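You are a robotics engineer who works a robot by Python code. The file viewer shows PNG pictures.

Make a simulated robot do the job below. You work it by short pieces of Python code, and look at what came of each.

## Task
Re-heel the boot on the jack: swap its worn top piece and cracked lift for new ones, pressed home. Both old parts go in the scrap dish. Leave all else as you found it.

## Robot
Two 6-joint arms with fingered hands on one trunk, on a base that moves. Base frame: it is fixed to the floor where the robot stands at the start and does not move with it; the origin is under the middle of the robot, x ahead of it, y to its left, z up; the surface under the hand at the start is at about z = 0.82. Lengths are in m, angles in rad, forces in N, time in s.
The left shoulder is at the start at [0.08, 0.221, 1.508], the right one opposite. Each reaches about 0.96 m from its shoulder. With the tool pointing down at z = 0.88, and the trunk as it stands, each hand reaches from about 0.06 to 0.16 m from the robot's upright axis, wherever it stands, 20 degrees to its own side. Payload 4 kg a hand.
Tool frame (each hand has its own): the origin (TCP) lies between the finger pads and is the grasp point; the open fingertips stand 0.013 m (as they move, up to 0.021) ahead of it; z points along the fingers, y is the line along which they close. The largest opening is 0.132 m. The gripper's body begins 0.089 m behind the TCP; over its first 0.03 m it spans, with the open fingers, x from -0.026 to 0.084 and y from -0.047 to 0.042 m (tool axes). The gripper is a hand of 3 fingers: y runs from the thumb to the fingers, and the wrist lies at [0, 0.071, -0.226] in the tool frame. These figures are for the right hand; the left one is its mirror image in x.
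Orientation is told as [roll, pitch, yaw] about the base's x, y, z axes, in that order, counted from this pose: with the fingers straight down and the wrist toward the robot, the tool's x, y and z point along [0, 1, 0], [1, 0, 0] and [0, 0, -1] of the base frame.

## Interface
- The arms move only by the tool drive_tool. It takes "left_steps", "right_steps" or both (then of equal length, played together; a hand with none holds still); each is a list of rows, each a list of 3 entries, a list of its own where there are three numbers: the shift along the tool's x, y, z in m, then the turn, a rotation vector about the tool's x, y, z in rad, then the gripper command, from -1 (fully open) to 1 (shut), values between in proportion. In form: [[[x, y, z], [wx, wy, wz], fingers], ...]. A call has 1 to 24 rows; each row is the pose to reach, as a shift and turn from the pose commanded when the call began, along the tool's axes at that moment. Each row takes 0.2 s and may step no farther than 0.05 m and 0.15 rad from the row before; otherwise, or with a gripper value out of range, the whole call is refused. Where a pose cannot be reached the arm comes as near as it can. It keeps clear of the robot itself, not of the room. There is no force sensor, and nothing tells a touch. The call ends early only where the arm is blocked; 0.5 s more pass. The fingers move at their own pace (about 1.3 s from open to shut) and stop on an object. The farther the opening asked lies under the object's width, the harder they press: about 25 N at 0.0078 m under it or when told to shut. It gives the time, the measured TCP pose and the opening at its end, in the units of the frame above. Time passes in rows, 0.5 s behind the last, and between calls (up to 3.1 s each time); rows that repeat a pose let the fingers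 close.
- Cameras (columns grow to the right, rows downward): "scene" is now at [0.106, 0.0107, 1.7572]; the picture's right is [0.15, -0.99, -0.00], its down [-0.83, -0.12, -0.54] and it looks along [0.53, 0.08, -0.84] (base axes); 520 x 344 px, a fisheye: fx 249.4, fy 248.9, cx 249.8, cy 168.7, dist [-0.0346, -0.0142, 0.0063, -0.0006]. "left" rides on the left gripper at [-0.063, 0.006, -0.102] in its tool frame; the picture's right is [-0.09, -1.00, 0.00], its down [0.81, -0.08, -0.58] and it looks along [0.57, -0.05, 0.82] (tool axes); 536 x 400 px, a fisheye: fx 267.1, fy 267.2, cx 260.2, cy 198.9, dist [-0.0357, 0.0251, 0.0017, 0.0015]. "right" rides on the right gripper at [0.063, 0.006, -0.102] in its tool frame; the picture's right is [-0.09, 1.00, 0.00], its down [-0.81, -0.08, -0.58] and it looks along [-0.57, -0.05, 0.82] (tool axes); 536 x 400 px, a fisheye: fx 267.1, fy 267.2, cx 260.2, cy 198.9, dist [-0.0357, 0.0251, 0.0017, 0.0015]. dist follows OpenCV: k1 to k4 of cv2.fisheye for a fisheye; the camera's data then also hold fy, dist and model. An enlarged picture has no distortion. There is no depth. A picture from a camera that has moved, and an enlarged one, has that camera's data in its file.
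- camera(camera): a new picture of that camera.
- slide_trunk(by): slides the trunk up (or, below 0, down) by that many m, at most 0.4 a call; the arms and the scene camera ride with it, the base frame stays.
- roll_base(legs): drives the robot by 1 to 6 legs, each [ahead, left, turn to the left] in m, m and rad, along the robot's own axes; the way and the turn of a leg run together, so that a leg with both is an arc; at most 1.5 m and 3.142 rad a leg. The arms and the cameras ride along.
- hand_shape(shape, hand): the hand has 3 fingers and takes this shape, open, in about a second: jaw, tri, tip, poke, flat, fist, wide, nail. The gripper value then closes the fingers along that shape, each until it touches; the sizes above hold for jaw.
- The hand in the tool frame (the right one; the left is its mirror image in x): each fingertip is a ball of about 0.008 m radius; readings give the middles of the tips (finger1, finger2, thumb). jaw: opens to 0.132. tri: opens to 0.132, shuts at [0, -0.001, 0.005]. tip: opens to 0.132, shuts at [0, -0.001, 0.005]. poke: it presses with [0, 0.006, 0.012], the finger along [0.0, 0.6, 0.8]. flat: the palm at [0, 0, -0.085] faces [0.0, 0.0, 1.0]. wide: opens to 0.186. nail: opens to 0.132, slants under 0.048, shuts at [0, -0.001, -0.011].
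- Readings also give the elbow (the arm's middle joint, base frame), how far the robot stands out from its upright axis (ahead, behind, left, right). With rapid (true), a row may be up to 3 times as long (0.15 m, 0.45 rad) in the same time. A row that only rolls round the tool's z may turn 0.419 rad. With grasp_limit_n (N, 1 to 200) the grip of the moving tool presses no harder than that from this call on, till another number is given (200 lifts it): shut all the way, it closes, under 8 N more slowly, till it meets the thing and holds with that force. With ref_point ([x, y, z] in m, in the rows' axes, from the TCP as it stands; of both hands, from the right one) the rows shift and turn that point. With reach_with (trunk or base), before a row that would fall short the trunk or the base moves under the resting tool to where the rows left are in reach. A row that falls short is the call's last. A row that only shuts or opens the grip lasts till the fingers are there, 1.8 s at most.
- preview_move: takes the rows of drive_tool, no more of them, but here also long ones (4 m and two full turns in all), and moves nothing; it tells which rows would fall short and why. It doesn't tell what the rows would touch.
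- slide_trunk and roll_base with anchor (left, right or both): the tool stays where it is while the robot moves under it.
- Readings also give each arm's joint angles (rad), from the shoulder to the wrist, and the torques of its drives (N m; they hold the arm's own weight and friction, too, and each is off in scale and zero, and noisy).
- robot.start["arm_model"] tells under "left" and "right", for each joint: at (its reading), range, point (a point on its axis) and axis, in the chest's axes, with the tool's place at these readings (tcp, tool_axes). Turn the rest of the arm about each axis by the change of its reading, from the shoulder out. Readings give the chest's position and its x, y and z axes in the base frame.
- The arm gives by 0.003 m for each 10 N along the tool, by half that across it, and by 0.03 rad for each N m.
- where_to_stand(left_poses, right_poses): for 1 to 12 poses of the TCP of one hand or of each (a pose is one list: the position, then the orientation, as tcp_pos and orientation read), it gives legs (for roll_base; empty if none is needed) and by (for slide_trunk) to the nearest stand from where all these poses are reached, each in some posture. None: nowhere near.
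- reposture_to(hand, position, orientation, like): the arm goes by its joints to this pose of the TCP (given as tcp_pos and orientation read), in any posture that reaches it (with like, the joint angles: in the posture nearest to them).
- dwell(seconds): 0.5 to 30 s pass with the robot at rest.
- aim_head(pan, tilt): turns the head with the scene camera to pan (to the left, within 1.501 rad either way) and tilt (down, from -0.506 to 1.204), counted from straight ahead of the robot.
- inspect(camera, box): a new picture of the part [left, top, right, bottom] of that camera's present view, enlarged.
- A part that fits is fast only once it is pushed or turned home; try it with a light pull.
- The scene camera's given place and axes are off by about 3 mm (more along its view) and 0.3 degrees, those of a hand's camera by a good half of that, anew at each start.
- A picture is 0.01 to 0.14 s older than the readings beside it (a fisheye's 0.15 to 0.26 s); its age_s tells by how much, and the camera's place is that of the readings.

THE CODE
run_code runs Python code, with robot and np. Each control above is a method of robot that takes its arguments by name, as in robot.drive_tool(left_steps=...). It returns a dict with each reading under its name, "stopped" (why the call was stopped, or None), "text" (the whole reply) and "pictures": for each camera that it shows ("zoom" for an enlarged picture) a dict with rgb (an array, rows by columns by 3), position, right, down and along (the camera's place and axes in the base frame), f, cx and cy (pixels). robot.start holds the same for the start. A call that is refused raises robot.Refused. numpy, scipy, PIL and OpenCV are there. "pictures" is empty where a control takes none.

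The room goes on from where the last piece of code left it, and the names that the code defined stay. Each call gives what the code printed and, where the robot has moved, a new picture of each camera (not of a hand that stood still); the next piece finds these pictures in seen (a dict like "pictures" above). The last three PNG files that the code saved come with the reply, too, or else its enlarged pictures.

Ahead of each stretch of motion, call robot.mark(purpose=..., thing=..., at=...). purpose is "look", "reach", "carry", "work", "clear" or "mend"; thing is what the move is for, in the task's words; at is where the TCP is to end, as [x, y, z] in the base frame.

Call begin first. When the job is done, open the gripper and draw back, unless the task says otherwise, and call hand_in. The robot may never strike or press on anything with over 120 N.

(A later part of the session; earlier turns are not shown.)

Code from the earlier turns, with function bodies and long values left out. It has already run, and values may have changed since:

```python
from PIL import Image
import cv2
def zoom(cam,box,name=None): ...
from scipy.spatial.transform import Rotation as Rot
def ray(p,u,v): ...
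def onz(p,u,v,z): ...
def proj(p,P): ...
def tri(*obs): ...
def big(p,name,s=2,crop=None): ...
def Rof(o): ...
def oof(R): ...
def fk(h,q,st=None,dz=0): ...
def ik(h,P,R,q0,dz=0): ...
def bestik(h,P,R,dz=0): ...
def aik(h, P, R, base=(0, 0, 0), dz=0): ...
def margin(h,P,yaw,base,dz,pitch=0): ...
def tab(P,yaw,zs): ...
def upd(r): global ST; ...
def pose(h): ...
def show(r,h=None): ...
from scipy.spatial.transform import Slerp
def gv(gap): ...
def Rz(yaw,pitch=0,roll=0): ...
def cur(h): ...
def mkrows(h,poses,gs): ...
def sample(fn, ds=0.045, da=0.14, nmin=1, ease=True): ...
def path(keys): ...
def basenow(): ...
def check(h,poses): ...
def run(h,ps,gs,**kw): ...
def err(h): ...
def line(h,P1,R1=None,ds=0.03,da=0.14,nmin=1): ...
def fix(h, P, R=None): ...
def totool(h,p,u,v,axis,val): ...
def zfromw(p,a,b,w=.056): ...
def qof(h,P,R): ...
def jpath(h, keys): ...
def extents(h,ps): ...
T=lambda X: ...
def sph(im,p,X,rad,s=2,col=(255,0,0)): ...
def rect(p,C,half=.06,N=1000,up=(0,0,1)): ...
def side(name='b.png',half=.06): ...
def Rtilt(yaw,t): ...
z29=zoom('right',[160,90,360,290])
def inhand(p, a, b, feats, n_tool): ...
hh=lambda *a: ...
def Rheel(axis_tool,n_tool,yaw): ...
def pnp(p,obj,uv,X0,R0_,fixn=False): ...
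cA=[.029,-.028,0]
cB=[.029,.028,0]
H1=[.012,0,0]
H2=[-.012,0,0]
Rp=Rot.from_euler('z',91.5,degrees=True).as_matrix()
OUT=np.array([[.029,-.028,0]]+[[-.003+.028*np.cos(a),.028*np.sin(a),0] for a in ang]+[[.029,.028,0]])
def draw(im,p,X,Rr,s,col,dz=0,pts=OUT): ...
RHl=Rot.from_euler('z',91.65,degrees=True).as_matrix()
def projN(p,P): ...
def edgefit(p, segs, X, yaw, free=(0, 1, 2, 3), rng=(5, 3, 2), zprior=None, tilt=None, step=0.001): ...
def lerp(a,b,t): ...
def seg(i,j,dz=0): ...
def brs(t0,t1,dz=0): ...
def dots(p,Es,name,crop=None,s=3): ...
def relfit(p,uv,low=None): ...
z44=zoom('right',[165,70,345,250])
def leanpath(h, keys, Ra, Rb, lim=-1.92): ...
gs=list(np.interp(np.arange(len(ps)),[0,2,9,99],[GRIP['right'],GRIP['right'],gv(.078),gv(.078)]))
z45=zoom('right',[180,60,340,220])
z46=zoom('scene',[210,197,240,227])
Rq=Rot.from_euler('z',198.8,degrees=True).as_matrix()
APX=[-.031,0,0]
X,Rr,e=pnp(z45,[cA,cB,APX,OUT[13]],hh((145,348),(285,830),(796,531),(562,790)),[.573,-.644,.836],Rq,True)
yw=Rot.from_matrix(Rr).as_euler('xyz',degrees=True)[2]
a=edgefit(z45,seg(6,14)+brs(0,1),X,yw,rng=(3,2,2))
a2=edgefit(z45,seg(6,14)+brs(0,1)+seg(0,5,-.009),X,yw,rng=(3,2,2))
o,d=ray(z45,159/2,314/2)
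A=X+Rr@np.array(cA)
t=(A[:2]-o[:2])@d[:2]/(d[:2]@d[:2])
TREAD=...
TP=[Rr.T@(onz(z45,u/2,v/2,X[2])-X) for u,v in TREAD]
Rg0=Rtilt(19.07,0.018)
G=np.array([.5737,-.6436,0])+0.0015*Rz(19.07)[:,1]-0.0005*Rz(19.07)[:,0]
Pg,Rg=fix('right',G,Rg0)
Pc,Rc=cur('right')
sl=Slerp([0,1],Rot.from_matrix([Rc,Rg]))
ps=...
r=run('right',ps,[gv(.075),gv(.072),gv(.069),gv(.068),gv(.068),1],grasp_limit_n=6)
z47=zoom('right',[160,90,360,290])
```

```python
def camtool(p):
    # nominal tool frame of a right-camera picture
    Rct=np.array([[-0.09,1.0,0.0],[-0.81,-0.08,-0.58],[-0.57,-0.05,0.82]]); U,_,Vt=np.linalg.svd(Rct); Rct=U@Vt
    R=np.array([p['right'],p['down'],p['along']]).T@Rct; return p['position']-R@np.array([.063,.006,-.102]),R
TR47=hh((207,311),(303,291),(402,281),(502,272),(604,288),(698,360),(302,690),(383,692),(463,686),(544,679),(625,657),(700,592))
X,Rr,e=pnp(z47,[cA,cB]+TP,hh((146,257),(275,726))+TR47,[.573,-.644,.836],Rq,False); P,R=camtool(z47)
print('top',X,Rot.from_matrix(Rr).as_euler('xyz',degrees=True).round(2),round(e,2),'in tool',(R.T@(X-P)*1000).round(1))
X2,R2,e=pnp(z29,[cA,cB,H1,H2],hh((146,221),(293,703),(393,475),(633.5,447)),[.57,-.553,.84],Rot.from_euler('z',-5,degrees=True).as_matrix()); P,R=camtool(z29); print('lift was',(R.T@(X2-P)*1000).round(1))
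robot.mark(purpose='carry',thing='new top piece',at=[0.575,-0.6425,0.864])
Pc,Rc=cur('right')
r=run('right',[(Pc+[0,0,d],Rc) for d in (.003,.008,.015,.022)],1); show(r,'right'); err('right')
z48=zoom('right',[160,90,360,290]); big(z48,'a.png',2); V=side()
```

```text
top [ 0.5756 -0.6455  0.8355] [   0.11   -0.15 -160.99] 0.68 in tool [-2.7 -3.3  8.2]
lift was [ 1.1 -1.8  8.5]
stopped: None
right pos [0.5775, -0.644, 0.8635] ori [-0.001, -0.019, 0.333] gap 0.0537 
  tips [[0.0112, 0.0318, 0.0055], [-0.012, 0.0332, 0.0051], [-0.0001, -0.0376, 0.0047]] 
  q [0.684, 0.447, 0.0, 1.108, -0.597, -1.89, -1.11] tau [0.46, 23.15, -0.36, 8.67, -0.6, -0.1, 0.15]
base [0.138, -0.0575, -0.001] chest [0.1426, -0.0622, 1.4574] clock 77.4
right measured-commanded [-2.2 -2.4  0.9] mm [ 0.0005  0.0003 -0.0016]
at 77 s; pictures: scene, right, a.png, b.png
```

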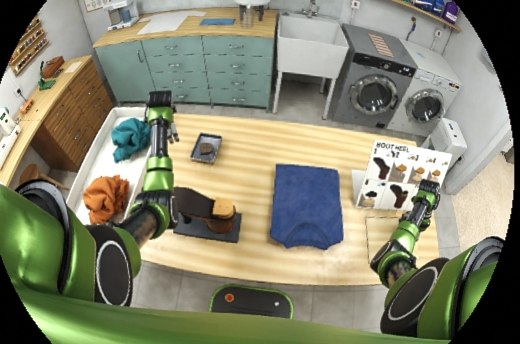

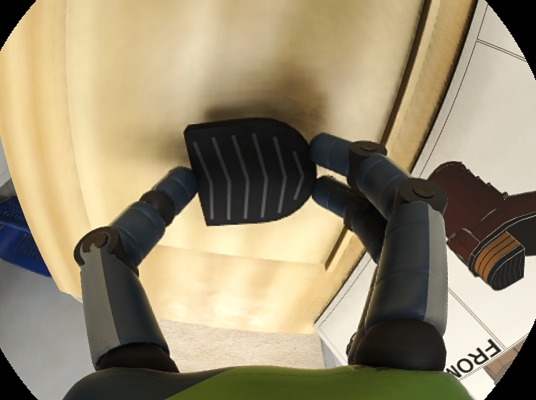

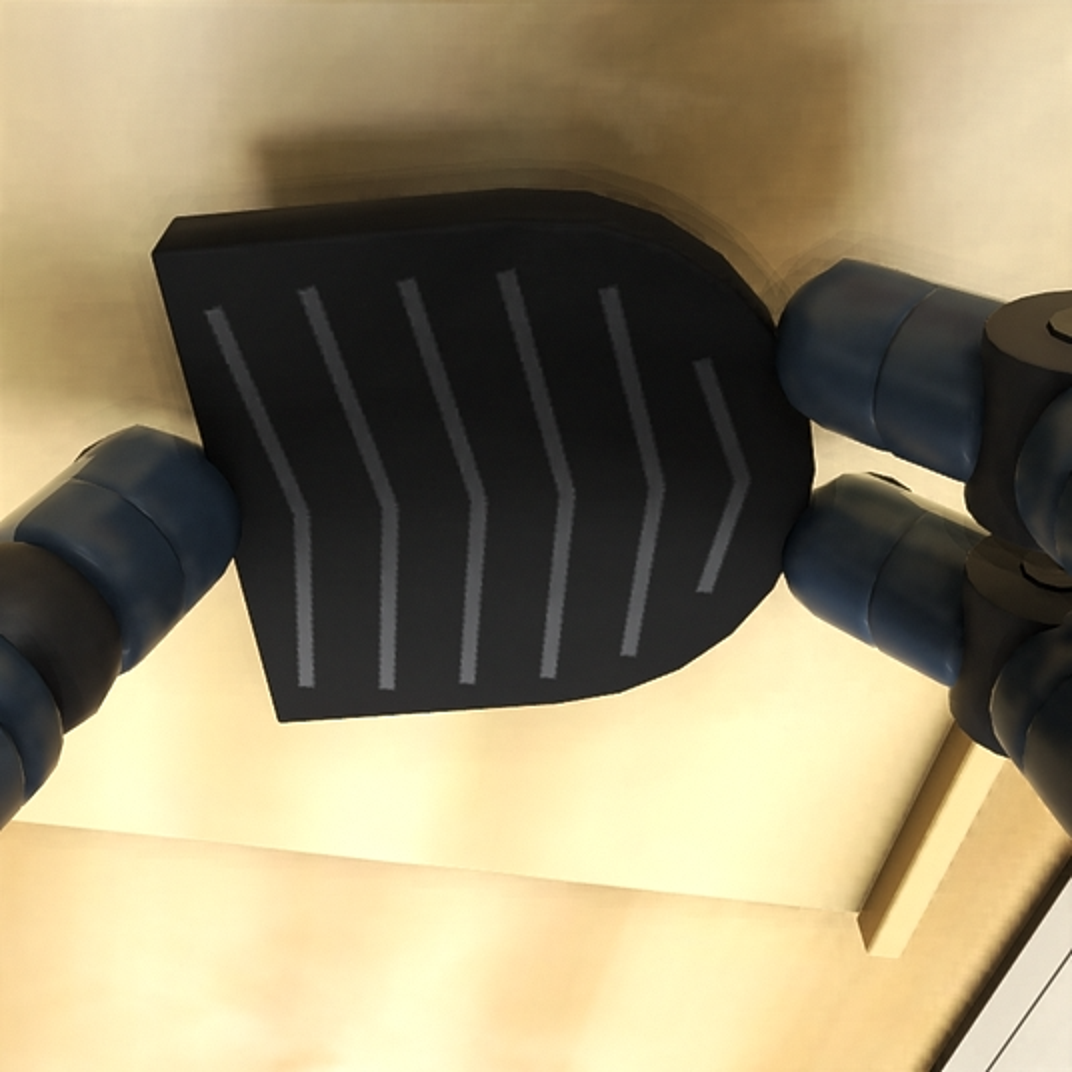

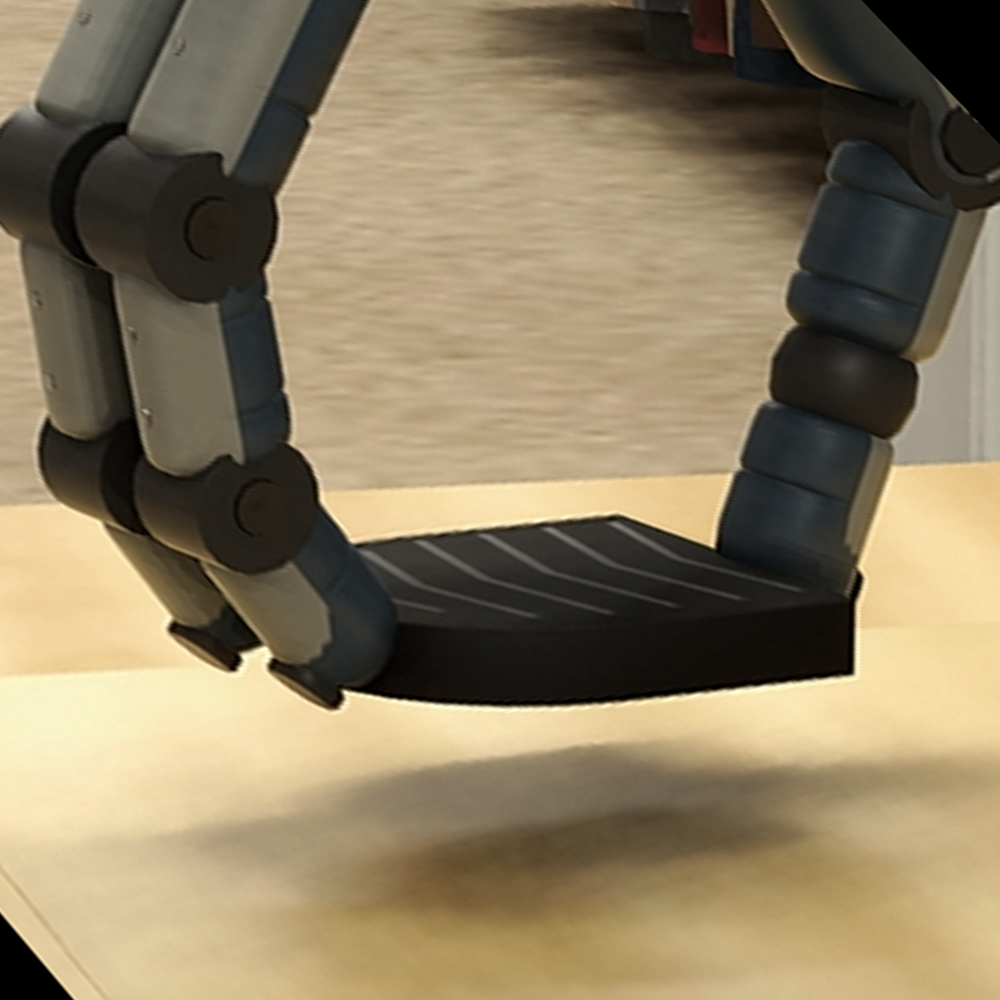

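```python
TR48=hh((212,309),(307,289),(406,279),(506,271),(609,287),(702,360),(306,686),(387,689),(467,684),(548,678),(629,655),(705,591))
X,Rr,e=pnp(z48,[cA,cB]+TP,hh((151,255),(280,722))+TR48,[.576,-.645,.856],Rq,False); P,R=camtool(z48)
print('top',X,Rot.from_matrix(Rr).as_euler('xyz',degrees=True).round(2),round(e,2),'in tool',(R.T@(X-P)*1000).round(1))
# pins against the new lift's outline
XN,RN,e=pnp(z44,[cA,cB,H1,H2],hh((217,353),(348,859),(461,620),(708,595)),[.533,.078,1.013],Rp,True); print('new lift',XN,Rot.from_matrix(RN).as_euler('xyz',degrees=True),e)
t1=onz(z44,460/2,648/2,XN[2]+.005);t2=onz(z44,714/2,622/2,XN[2]+.005); print('pins rel',((t1+t2)/2-XN)*1000,np.degrees(np.arctan2(*(t1-t2)[[1,0]])),np.linalg.norm(t1-t2))
n=edgefit(z44,seg(0,4)+brs(0,.4)+brs(.85,1)+seg(12,14),XN,91.6,rng=(3,2,2)); print(n[:3])
Pc,Rc=cur('right'); Pm,Rm=pose('right')
Rtarget=Rot.from_euler('z',91.4,degrees=True).as_matrix()@Rr.T@R     # measured tool orientation wanted
Rb=Rtarget@Rm.T@Rc; print(oof(Rtarget),oof(Rb))
Pend=np.array([.5334,.0753,1.044])+[.0043,.0005,-.0014]
fn=leanpath('right',[(0,Pc,0),(.14,[.58,-.595,.918],.07),(.4,[.59,-.39,.985],.38),(.7,[.575,-.14,1.045],.77),(.92,Pend+[.002,-.03,.018],.99),(1,Pend,1)],Rc,Rb,lim=-1.94)
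ps=sample(fn,ds=.047,da=.146); print(len(ps)); extents('right',ps)
t=robot.preview_move(right_steps=mkrows('right',ps,[1]*len(ps))[:24])['text']; print(t)
```

```text
top [ 0.5749 -0.6479  0.8568] [  -0.1     0.63 -160.86] 0.78 in tool [-2.6 -2.9  8.2]
new lift [0.5324 0.0784 1.013 ] [ 0.      0.     91.3609] 0.5670818355254141
pins rel [-0.3858 -0.1571  5.    ] 91.62065688204822 0.024030385009058568
(array([0.5327, 0.0785, 1.0132]), array([91.4274,  0.    ,  0.    ]), 0.11305578339008727)
[-0.0041 -0.0041 -1.5456] [-0.0047 -0.0043 -1.544 ]
24
[ 0.58  -0.637  0.873] cam [ 0.55 -0.54  0.98] fing [ 0.66 -0.61  0.9 ] thumb [ 0.5  -0.66  0.89] q [ 0.66  0.38  1.24 -0.6  -1.91 -1.08]
[ 0.58  -0.626  0.889] cam [ 0.54 -0.52  0.98] fing [ 0.66 -0.6   0.92] thumb [ 0.5  -0.65  0.9 ] q [ 0.64  0.28  1.44 -0.59 -1.9  -1.01]
[ 0.58  -0.613  0.903] cam [ 0.54 -0.5   0.98] fing [ 0.65 -0.59  0.94] thumb [ 0.49 -0.63  0.9 ] q [ 0.62  0.18  1.6  -0.57 -1.87 -0.92]
[ 0.58  -0.592  0.92 ] cam [ 0.53 -0.48  0.99] fing [ 0.65 -0.57  0.96] thumb [ 0.49 -0.61  0.91] q [ 0.58  0.09  1.76 -0.54 -1.86 -0.8 ]
[ 0.581 -0.563  0.935] cam [ 0.54 -0.44  0.99] fing [ 0.65 -0.54  0.99] thumb [ 0.5  -0.57  0.92] q [ 0.54 -0.    1.89 -0.48 -1.86 -0.66]
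[ 0.584 -0.528  0.947] cam [ 0.54 -0.41  1.01] fing [ 0.65 -0.51  1.01] thumb [ 0.5  -0.53  0.92] q [ 0.48 -0.07  2.   -0.39 -1.87 -0.5 ]
[ 0.586 -0.491  0.958] cam [ 0.54 -0.37  1.02] fing [ 0.64 -0.48  1.02] thumb [ 0.51 -0.49  0.92] q [ 0.43 -0.13  2.08 -0.28 -1.89 -0.34]
[ 0.588 -0.454  0.968] cam [ 0.55 -0.34  1.04] fing [ 0.64 -0.46  1.04] thumb [ 0.51 -0.44  0.93] q [ 0.39 -0.18  2.15 -0.16 -1.9  -0.19]
[ 0.59  -0.418  0.977] cam [ 0.55 -0.31  1.06] fing [ 0.63 -0.43  1.05] thumb [ 0.52 -0.4   0.93] q [ 0.34 -0.22  2.21 -0.03 -1.92 -0.04]
[ 0.59  -0.382  0.987] cam [ 0.55 -0.28  1.08] fing [ 0.63 -0.41  1.06] thumb [ 0.52 -0.35  0.94] q [ 0.3  -0.24  2.26  0.1  -1.93  0.1 ]
[ 0.589 -0.348  0.997] cam [ 0.55 -0.26  1.1 ] fing [ 0.63 -0.38  1.07] thumb [ 0.52 -0.31  0.95] q [ 0.26 -0.26  2.3   0.23 -1.93  0.25]
[ 0.588 -0.315  1.006] cam [ 0.55 -0.24  1.12] fing [ 0.62 -0.36  1.07] thumb [ 0.53 -0.27  0.97] q [ 0.22 -0.27  2.33  0.36 -1.93  0.4 ]
[ 0.586 -0.282  1.015] cam [ 0.56 -0.22  1.14] fing [ 0.62 -0.34  1.08] thumb [ 0.53 -0.23  0.98] q [ 0.18 -0.28  2.35  0.49 -1.91  0.56]
[ 0.584 -0.249  1.024] cam [ 0.56 -0.2   1.15] fing [ 0.62 -0.31  1.07] thumb [ 0.53 -0.19  1.  ] q [ 0.12 -0.27  2.36  0.6  -1.9   0.74]
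[ 0.582 -0.216  1.032] cam [ 0.57 -0.18  1.17] fing [ 0.61 -0.29  1.07] thumb [ 0.53 -0.15  1.02] q [ 0.06 -0.26  2.37  0.69 -1.88  0.93]
[ 0.579 -0.183  1.038] cam [ 0.58 -0.16  1.18] fing [ 0.61 -0.26  1.07] thumb [ 0.53 -0.11  1.04] q [-0.02 -0.22  2.36  0.76 -1.86  1.14]
[ 0.576 -0.151  1.044] cam [ 0.59 -0.14  1.18] fing [ 0.6  -0.23  1.07] thumb [ 0.53 -0.08  1.05] q [-0.11 -0.16  2.34  0.8  -1.85  1.36]
[ 0.573 -0.12   1.047] cam [ 0.61 -0.11  1.19] fing [ 0.6  -0.2   1.07] thumb [ 0.53 -0.05  1.07] q [-0.2  -0.1   2.31  0.81 -1.84  1.58]
[ 0.567 -0.088  1.051] cam [ 0.62 -0.08  1.18] fing [ 0.59 -0.17  1.07] thumb [ 0.53 -0.01  1.07] q [-0.3  -0.03  2.27  0.79 -1.83  1.8 ]
[ 0.56  -0.056  1.054] cam [ 0.63 -0.05  1.18] fing [ 0.58 -0.14  1.07] thumb [0.54 0.02 1.08] q [-0.39  0.05  2.21  0.76 -1.83  2.01]
[ 0.553 -0.022  1.057] cam [ 0.63 -0.02  1.17] fing [ 0.57 -0.11  1.07] thumb [0.54 0.06 1.08] q [-0.5   0.13  2.14  0.69 -1.83  2.21]
[0.543 0.021 1.06 ] cam [0.63 0.02 1.17] fing [ 0.55 -0.06  1.08] thumb [0.54 0.11 1.08] q [-0.62  0.2   2.06  0.6  -1.8   2.39]
[0.538 0.065 1.054] cam [0.63 0.06 1.16] fing [ 0.54 -0.02  1.07] thumb [0.54 0.15 1.07] q [-0.71  0.25  1.97  0.53 -1.73  2.47]
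[0.538 0.076 1.043] cam [0.63 0.07 1.15] fing [ 0.54 -0.01  1.06] thumb [0.54 0.16 1.06] q [-0.73  0.25  1.94  0.51 -1.68  2.47]
every row is in reach
right fingertips at the last pose, as now bent (base frame): [[0.546, 0.043, 1.039], [0.522, 0.042, 1.039], [0.533, 0.113, 1.039]]
at 77 s; pictures: scene
```

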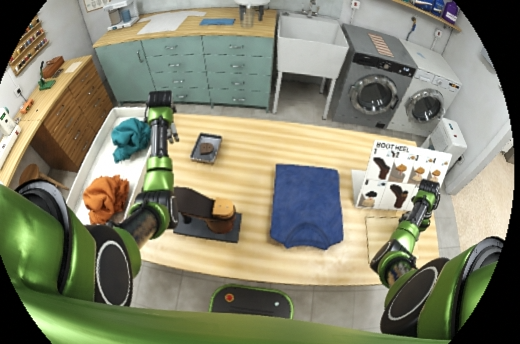

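```python
robot.mark(purpose='carry',thing='new top piece',at=[.5334,.0753,1.044])
r=run('right',ps,1); show(r,'right'); err('right')
z49=zoom('right',[165,70,345,250]); big(z49,'a.png',2)
z50=zoom('scene',[210,197,240,227]); big(z50,'b.png',2)
```

```text
stopped: None
right pos [0.5345, 0.0758, 1.0451] ori [-0.003, -0.007, -1.541] gap 0.0533 
  tips [[0.0112, 0.0318, 0.0055], [-0.012, 0.0332, 0.0051], [-0.0001, -0.0376, 0.0047]] 
  q [-0.737, 0.237, 0.0, 1.957, 0.51, -1.682, 2.475] tau [0.82, 17.04, -0.45, 8.43, 0.21, 0.39, 0.13]
base [0.138, -0.0575, -0.001] chest [0.1426, -0.0595, 1.4563] clock 83.6
right measured-commanded [-3.2  0.   2.5] mm [-0.0027 -0.0017  0.003 ]
at 84 s; pictures: scene, right, a.png, b.png
```

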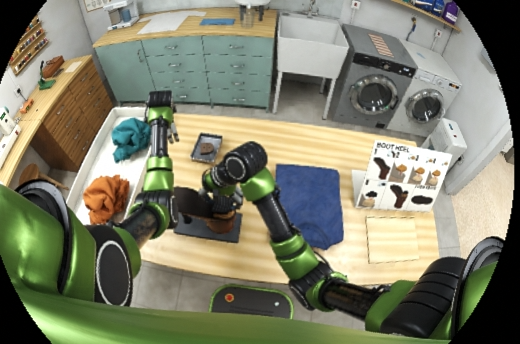

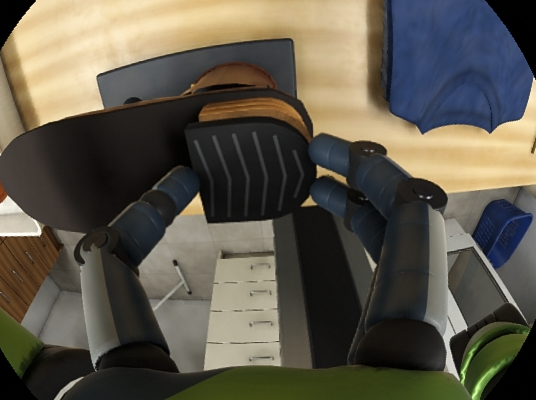

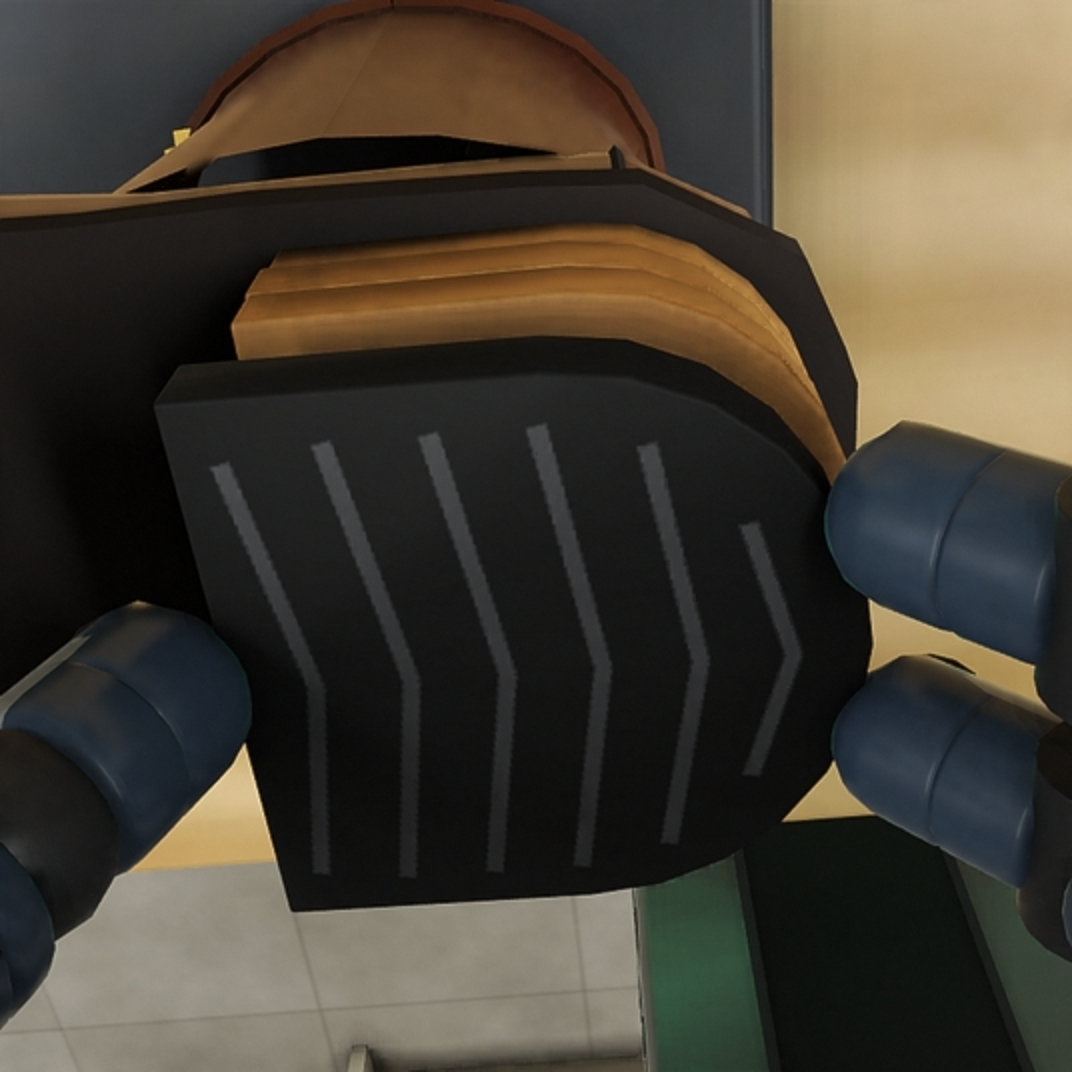

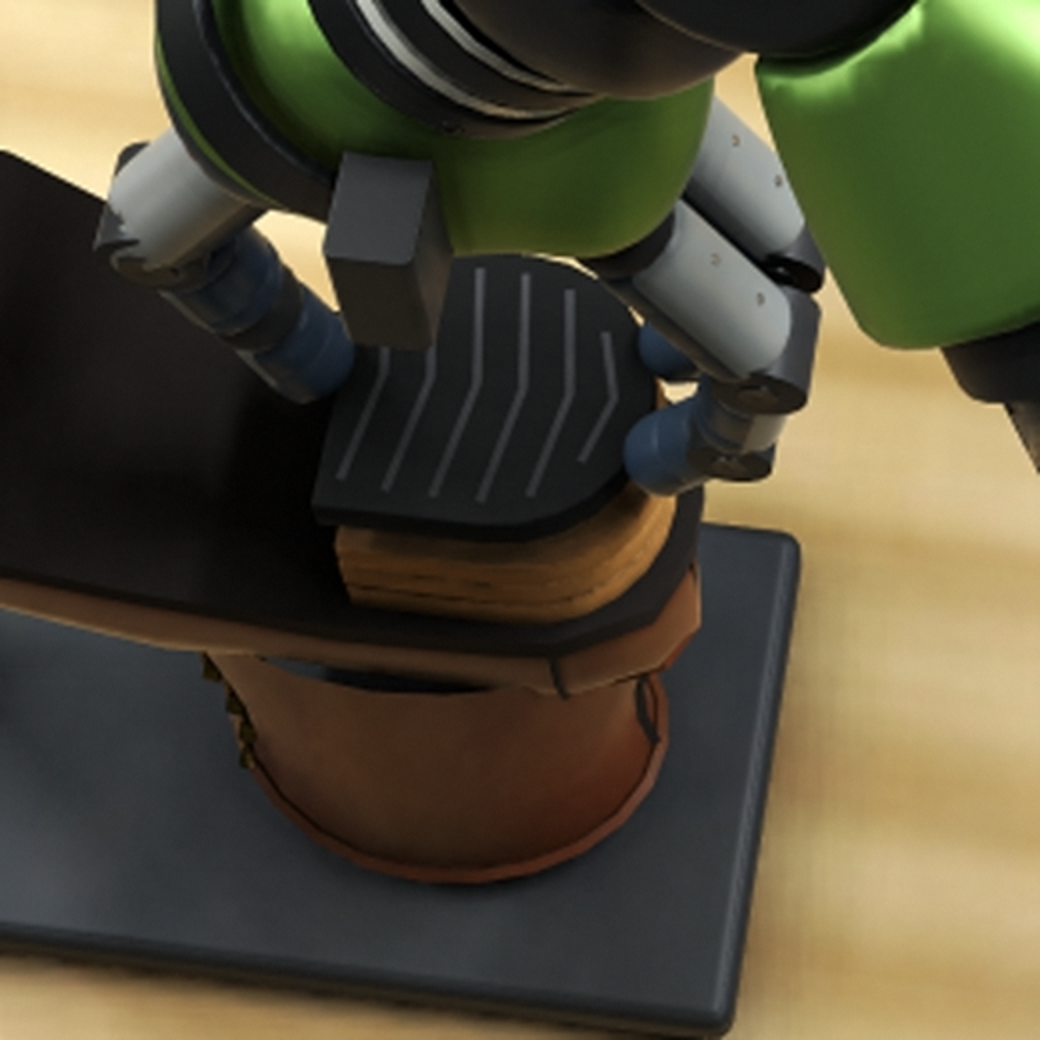

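```python
def patchtrack(p0,uv0,p1,off=(0,0),w=14,k=14):
    g0=cv2.cvtColor(p0['rgb'],cv2.COLOR_RGB2GRAY).astype(np.float32); g1=cv2.cvtColor(p1['rgb'],cv2.COLOR_RGB2GRAY).astype(np.float32); out=[]
    for u,v in uv0:
        T=cv2.getRectSubPix(g0,(w+1,w+1),(float(u),float(v))); S=cv2.getRectSubPix(g1,(w+1+2*k,w+1+2*k),(float(u+off[0]),float(v+off[1])))
        T=cv2.resize(T,None,fx=4,fy=4,interpolation=cv2.INTER_CUBIC); S=cv2.resize(S,None,fx=4,fy=4,interpolation=cv2.INTER_CUBIC)
        m=cv2.matchTemplate(S,T,cv2.TM_CCOEFF_NORMED); _,_,_,(a,b)=cv2.minMaxLoc(m); out.append((u+off[0]+a/4-k,v+off[1]+b/4-k))
    return out
TR49=hh((220,465),(321,444),(428,434),(538,425),(648,445),(750,524),(322,874),(408,877),(495,871),(582,866),(671,843),(752,775))
X,Rr,e=pnp(z49,[cA,cB]+TP,hh((155,405),(292,912))+TR49,[.533,.077,1.036],Rp,False); P,R=camtool(z49)
print('top',X,Rot.from_matrix(Rr).as_euler('xyz',degrees=True).round(2),round(e,2),'in tool',(R.T@(X-P)*1000).round(1))
eul=Rot.from_matrix(Rr).as_euler('xyz',degrees=True)
TOPE=seg(0,4)+seg(12,14)+brs(0,.4)+brs(.68,1)
a=edgefit(z49,TOPE,X,eul[2],rng=(2,2,2)); print('top edges',a[:3])
X0=onz(z49,230/2,326/2,1.0135)-RHl@np.array(cA)
b=edgefit(z49,seg(0,4)+brs(0,.06),X0,91.4,rng=(3,2,2),zprior=(1.0135,.002)); print('lift',X0,b[:3])
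b2=edgefit(z49,seg(0,4)+seg(4,5)+brs(0,.06),X0,91.4,rng=(3,2,2)); print('lift free z',b2[:3])
dots(z49,[a[3],b[3]],'a.png',(50,80,470,470))
print('scene: top corner',onz(z50,314/2,503/2,X[2]),'lift corner',onz(z50,335/2,548/2,1.0135))
```

```text
top [0.5302 0.0791 1.0344] [-0.36  1.01 91.54] 0.84 in tool [-2.4 -2.8  9.7]
top edges (array([0.5297, 0.0795, 1.0335]), array([91.3414,  0.    ,  0.    ]), 0.2640747819362714)
lift [0.5301 0.0767 1.0135] (array([0.5307, 0.0766, 1.015 ]), array([91.1477,  0.    ,  0.    ]), 0.1216963340616201)
lift free z (array([0.5309, 0.0764, 1.0159]), array([91.051,  0.   ,  0.   ]), 0.13519710353764927)
scene: top corner [0.5055 0.1038 1.0344] lift corner [0.5053 0.1025 1.0135]
at 84 s; pictures: a.png
```

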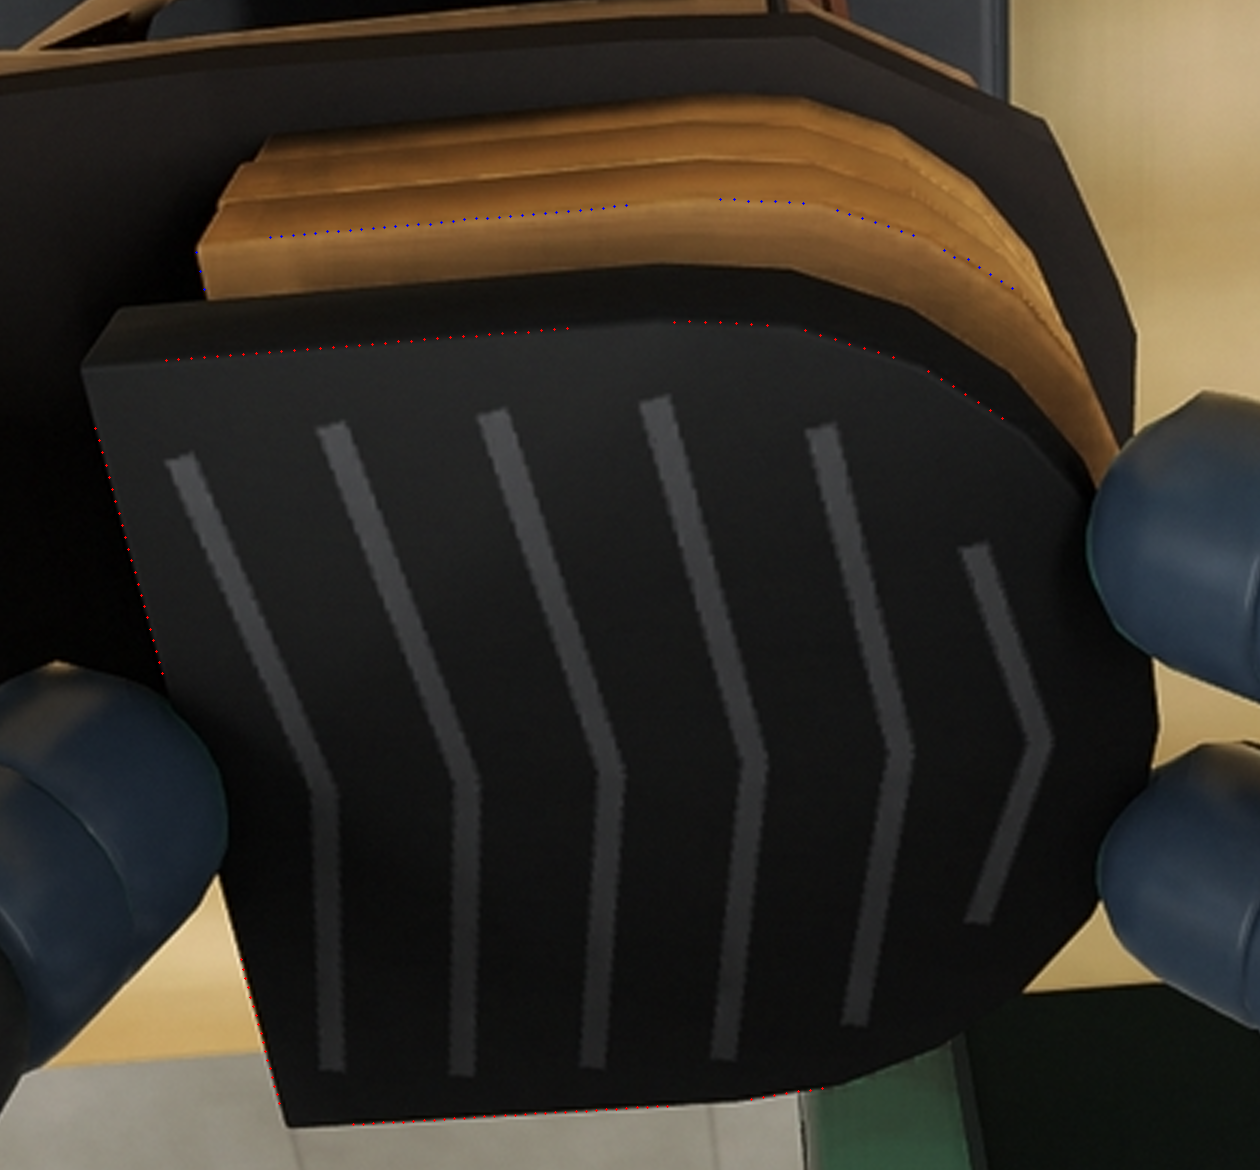

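```python
robot.mark(purpose='carry',thing='new top piece',at=[.534,.0732,1.034])
Pc,Rc=cur('right'); P1=Pc+[-.0003,-.0026,0]; R1=Rot.from_rotvec([.006,0,0]).as_matrix()@Rc
ps=[(P1+[0,0,d],R1) for d in (-.001,-.003,-.0055,-.008)]
r=run('right',ps,1); show(r,'right'); err('right')
z51=zoom('right',[165,70,345,250]); big(z51,'a.png',2)
z52=zoom('scene',[210,197,240,227]); big(z52,'b.png',2)
TR51=patchtrack(z49,TR49,z51)
X,Rr,e=pnp(z51,TP,TR51,[.533,.077,1.026],Rp,False); P,R=camtool(z51)
print('top',X,Rot.from_matrix(Rr).as_euler('xyz',degrees=True).round(2),round(e,2),'in tool',(R.T@(X-P)*1000).round(1))
```

```text
stopped: None
right pos [0.5337, 0.072, 1.0372] ori [-0.006, 0.002, -1.543] gap 0.0531 
  tips [[0.0112, 0.0318, 0.0055], [-0.012, 0.0332, 0.0051], [-0.0001, -0.0376, 0.0047]] 
  q [-0.726, 0.222, 0.0, 1.955, 0.52, -1.665, 2.461] tau [0.47, 14.86, -0.21, 7.29, 0.22, 0.48, 0.13]
base [0.138, -0.0575, -0.001] chest [0.1425, -0.0595, 1.4563] clock 84.6
right measured-commanded [-3.7 -1.2  2.6] mm [0.0002 0.0015 0.001 ]
top [0.5325 0.0762 1.0273] [-0.42  0.51 91.54] 0.68 in tool [-2.3 -2.8  9.6]
at 85 s; pictures: scene, right, a.png, b.png
```

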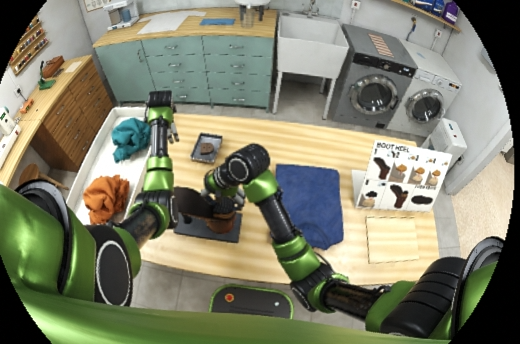

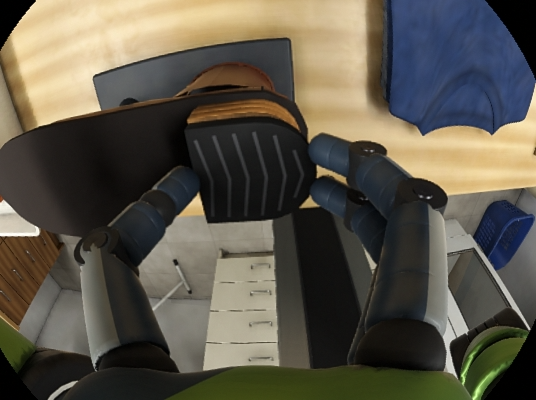

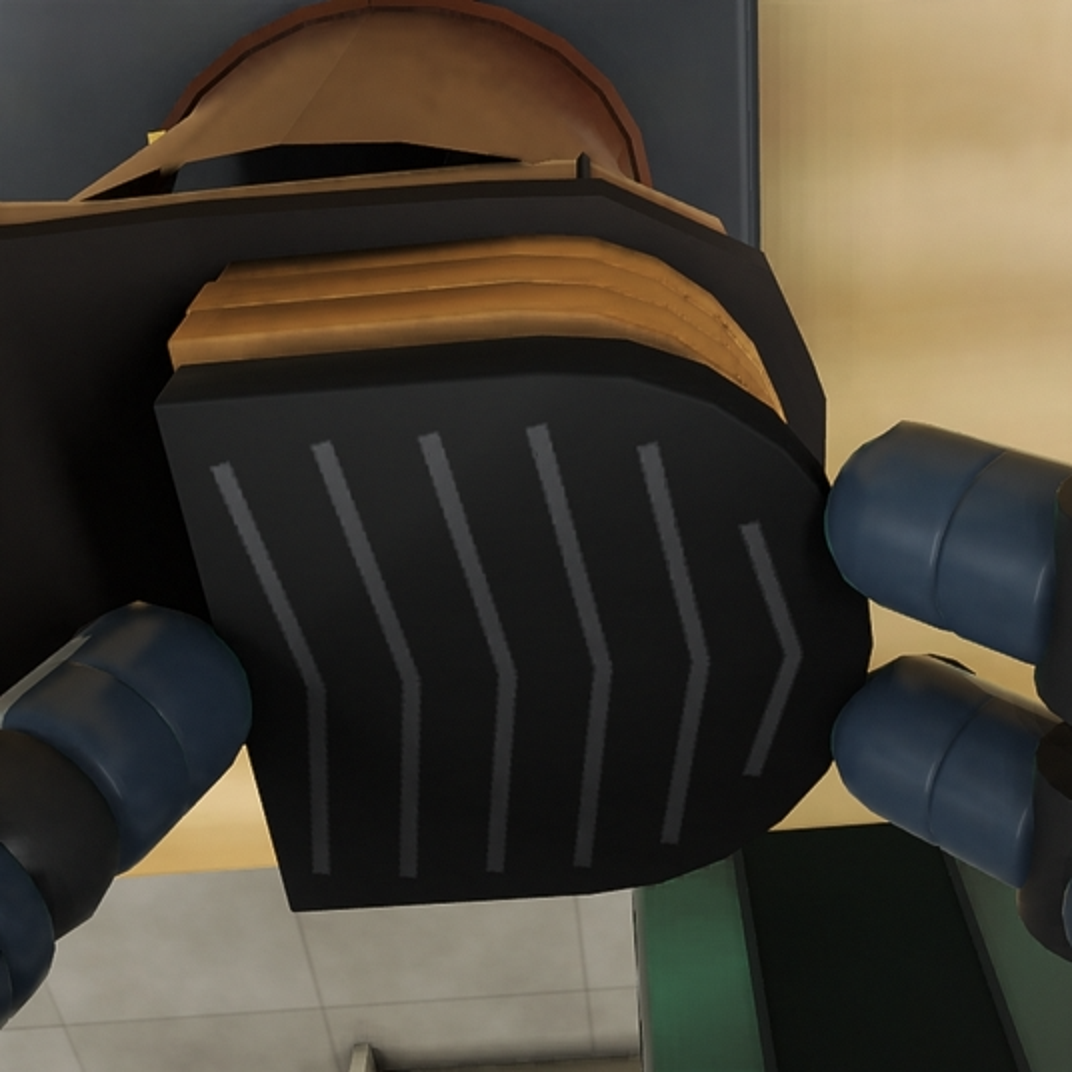

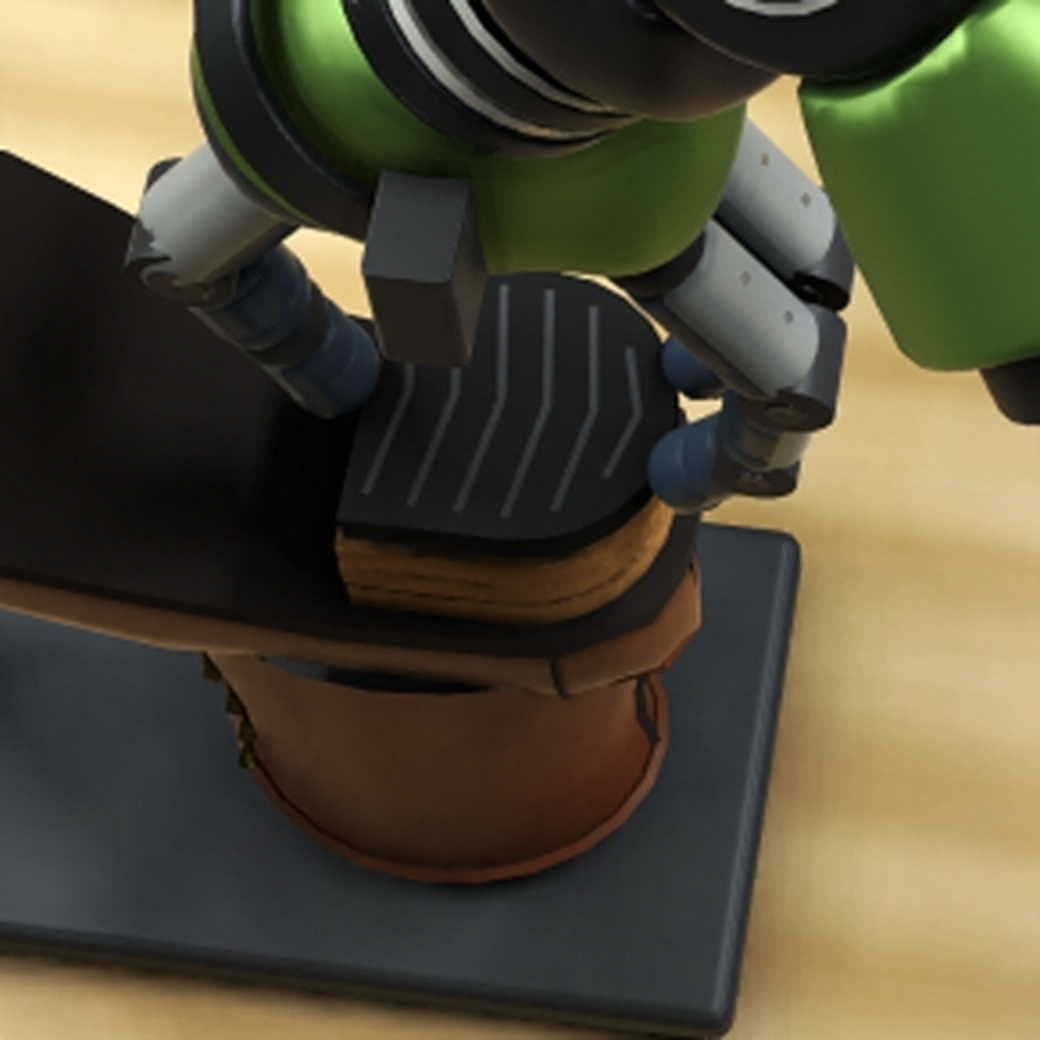

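```python
def liftfit(p,corner,z=1.014):
    X0=onz(p,corner[0]/2,corner[1]/2,z)-Rp@np.array(cA)
    b=edgefit(p,seg(0,4)+brs(0,.03),X0,91.4,rng=(3,2,2)); b2=edgefit(p,seg(0,4)+brs(0,.03),X0,91.4,free=(0,1,3),rng=(3,2,2)); print('lift corner',X0,'free',b[:3],'zfix',b2[:3]); return b
b=liftfit(z51,(167,343))
a=edgefit(z51,TOPE,X,91.5,rng=(2,2,2)); print('top edges',a[:3])
dots(z51,[a[3],b[3]],'a.png',(50,80,470,470))
print('scene: top corner',onz(z52,337/2,519/2,X[2]),'lift corner',onz(z52,335/2,548/2,1.014))
im=z52['rgb'].astype(float); im=np.clip((im/255)**.5*255,0,255).astype(np.uint8); Image.fromarray(im[230:330,140:360]).resize((1320,600),Image.BICUBIC).save('b.png')
print(z49['position'],z51['position'])
```

```text
lift corner [0.5334 0.0781 1.014 ] free (array([0.533 , 0.0785, 1.0143]), array([90.5306,  0.    ,  0.    ]), 0.4816393930301564) zfix (array([0.533 , 0.0785, 1.014 ]), array([90.6828,  0.    ,  0.    ]), 0.4838688695944954)
top edges (array([0.5321, 0.0766, 1.0265]), array([91.3616,  0.    ,  0.    ]), 0.2386167183127637)
scene: top corner [0.5057 0.1006 1.0273] lift corner [0.5051 0.1025 1.014 ]
[0.5962 0.0726 1.1459] [0.5986 0.0687 1.1386]
at 85 s; pictures: a.png, b.png
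```

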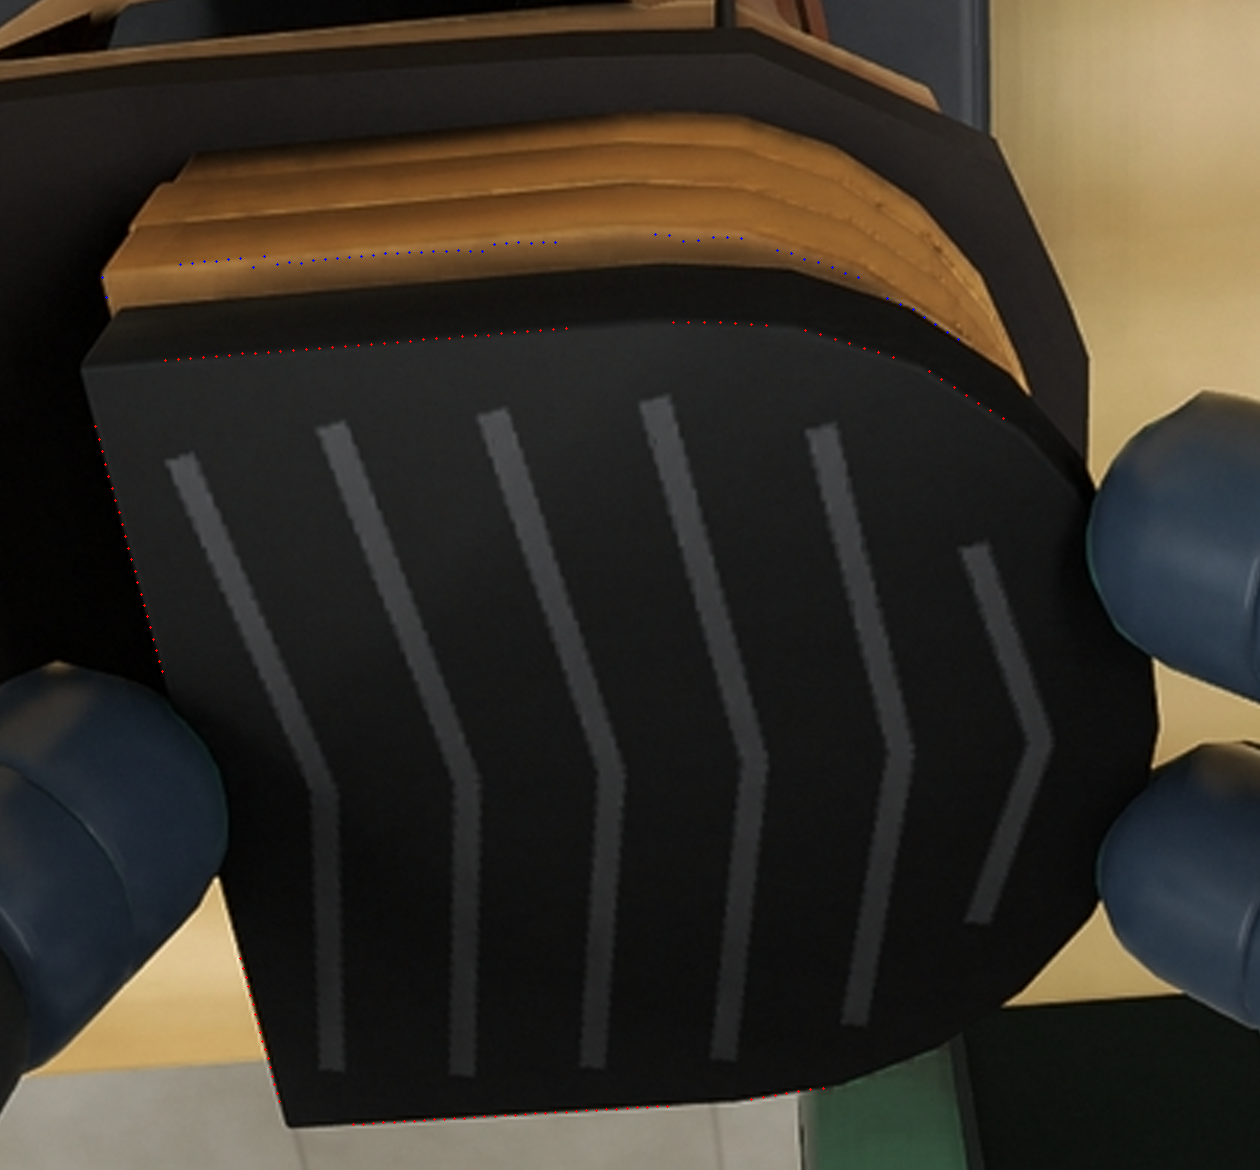

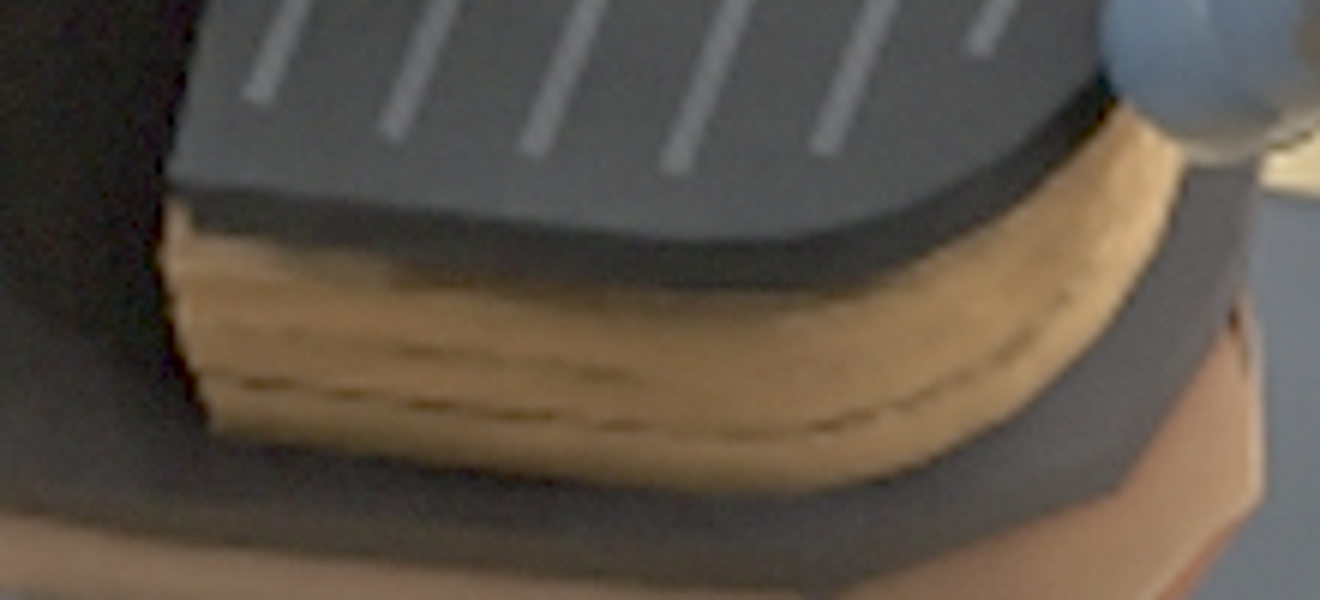

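```python
Pc,Rc=cur('right'); P1=Pc+[0,.0016,0]
ps=[(P1+[0,0,d],Rc) for d in (0,-.0005,-.0025)]
r=run('right',ps,1); show(r,'right'); err('right')
z53=zoom('right',[165,70,345,250]); big(z53,'a.png',2)
z54=zoom('scene',[210,197,240,227])
def bright(p,name,box,s=6):
    im=np.clip((p['rgb']/255.)**.55*255,0,255).astype(np.uint8)[box[1]:box[3],box[0]:box[2]]; Image.fromarray(im).resize((im.shape[1]*s,im.shape[0]*s),Image.BICUBIC).save(name)
bright(z54,'b.png',(140,200,370,330),5)
TR53=patchtrack(z49,TR49,z53)
X,Rr,e=pnp(z53,TP,TR53,[.533,.077,1.026],Rp,False); P,R=camtool(z53)
print('top',X,Rot.from_matrix(Rr).as_euler('xyz',degrees=True).round(2),round(e,2),'in tool',(R.T@(X-P)*1000).round(1))
```

```text
stopped: None
right pos [0.5344, 0.0736, 1.0357] ori [-0.005, 0.0, -1.544] gap 0.0537 
  tips [[0.0112, 0.0318, 0.0055], [-0.012, 0.0332, 0.0051], [0.0003, -0.0376, 0.0045]] 
  q [-0.73, 0.223, 0.0, 1.948, 0.518, -1.66, 2.459] tau [-1.13, 13.79, -0.73, 6.38, 0.14, 0.66, 0.12]
base [0.138, -0.0576, -0.001] chest [0.1407, -0.0597, 1.4571] clock 85.5
right measured-commanded [-3.  -1.2  3.6] mm [-0.0018  0.0004 -0.    ]
top [0.5326 0.0768 1.0279] [ 0.87  0.   91.69] 0.54 in tool [-2.4 -2.1  8.1]
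at 86 s; pictures: scene, a.png, b.png
```

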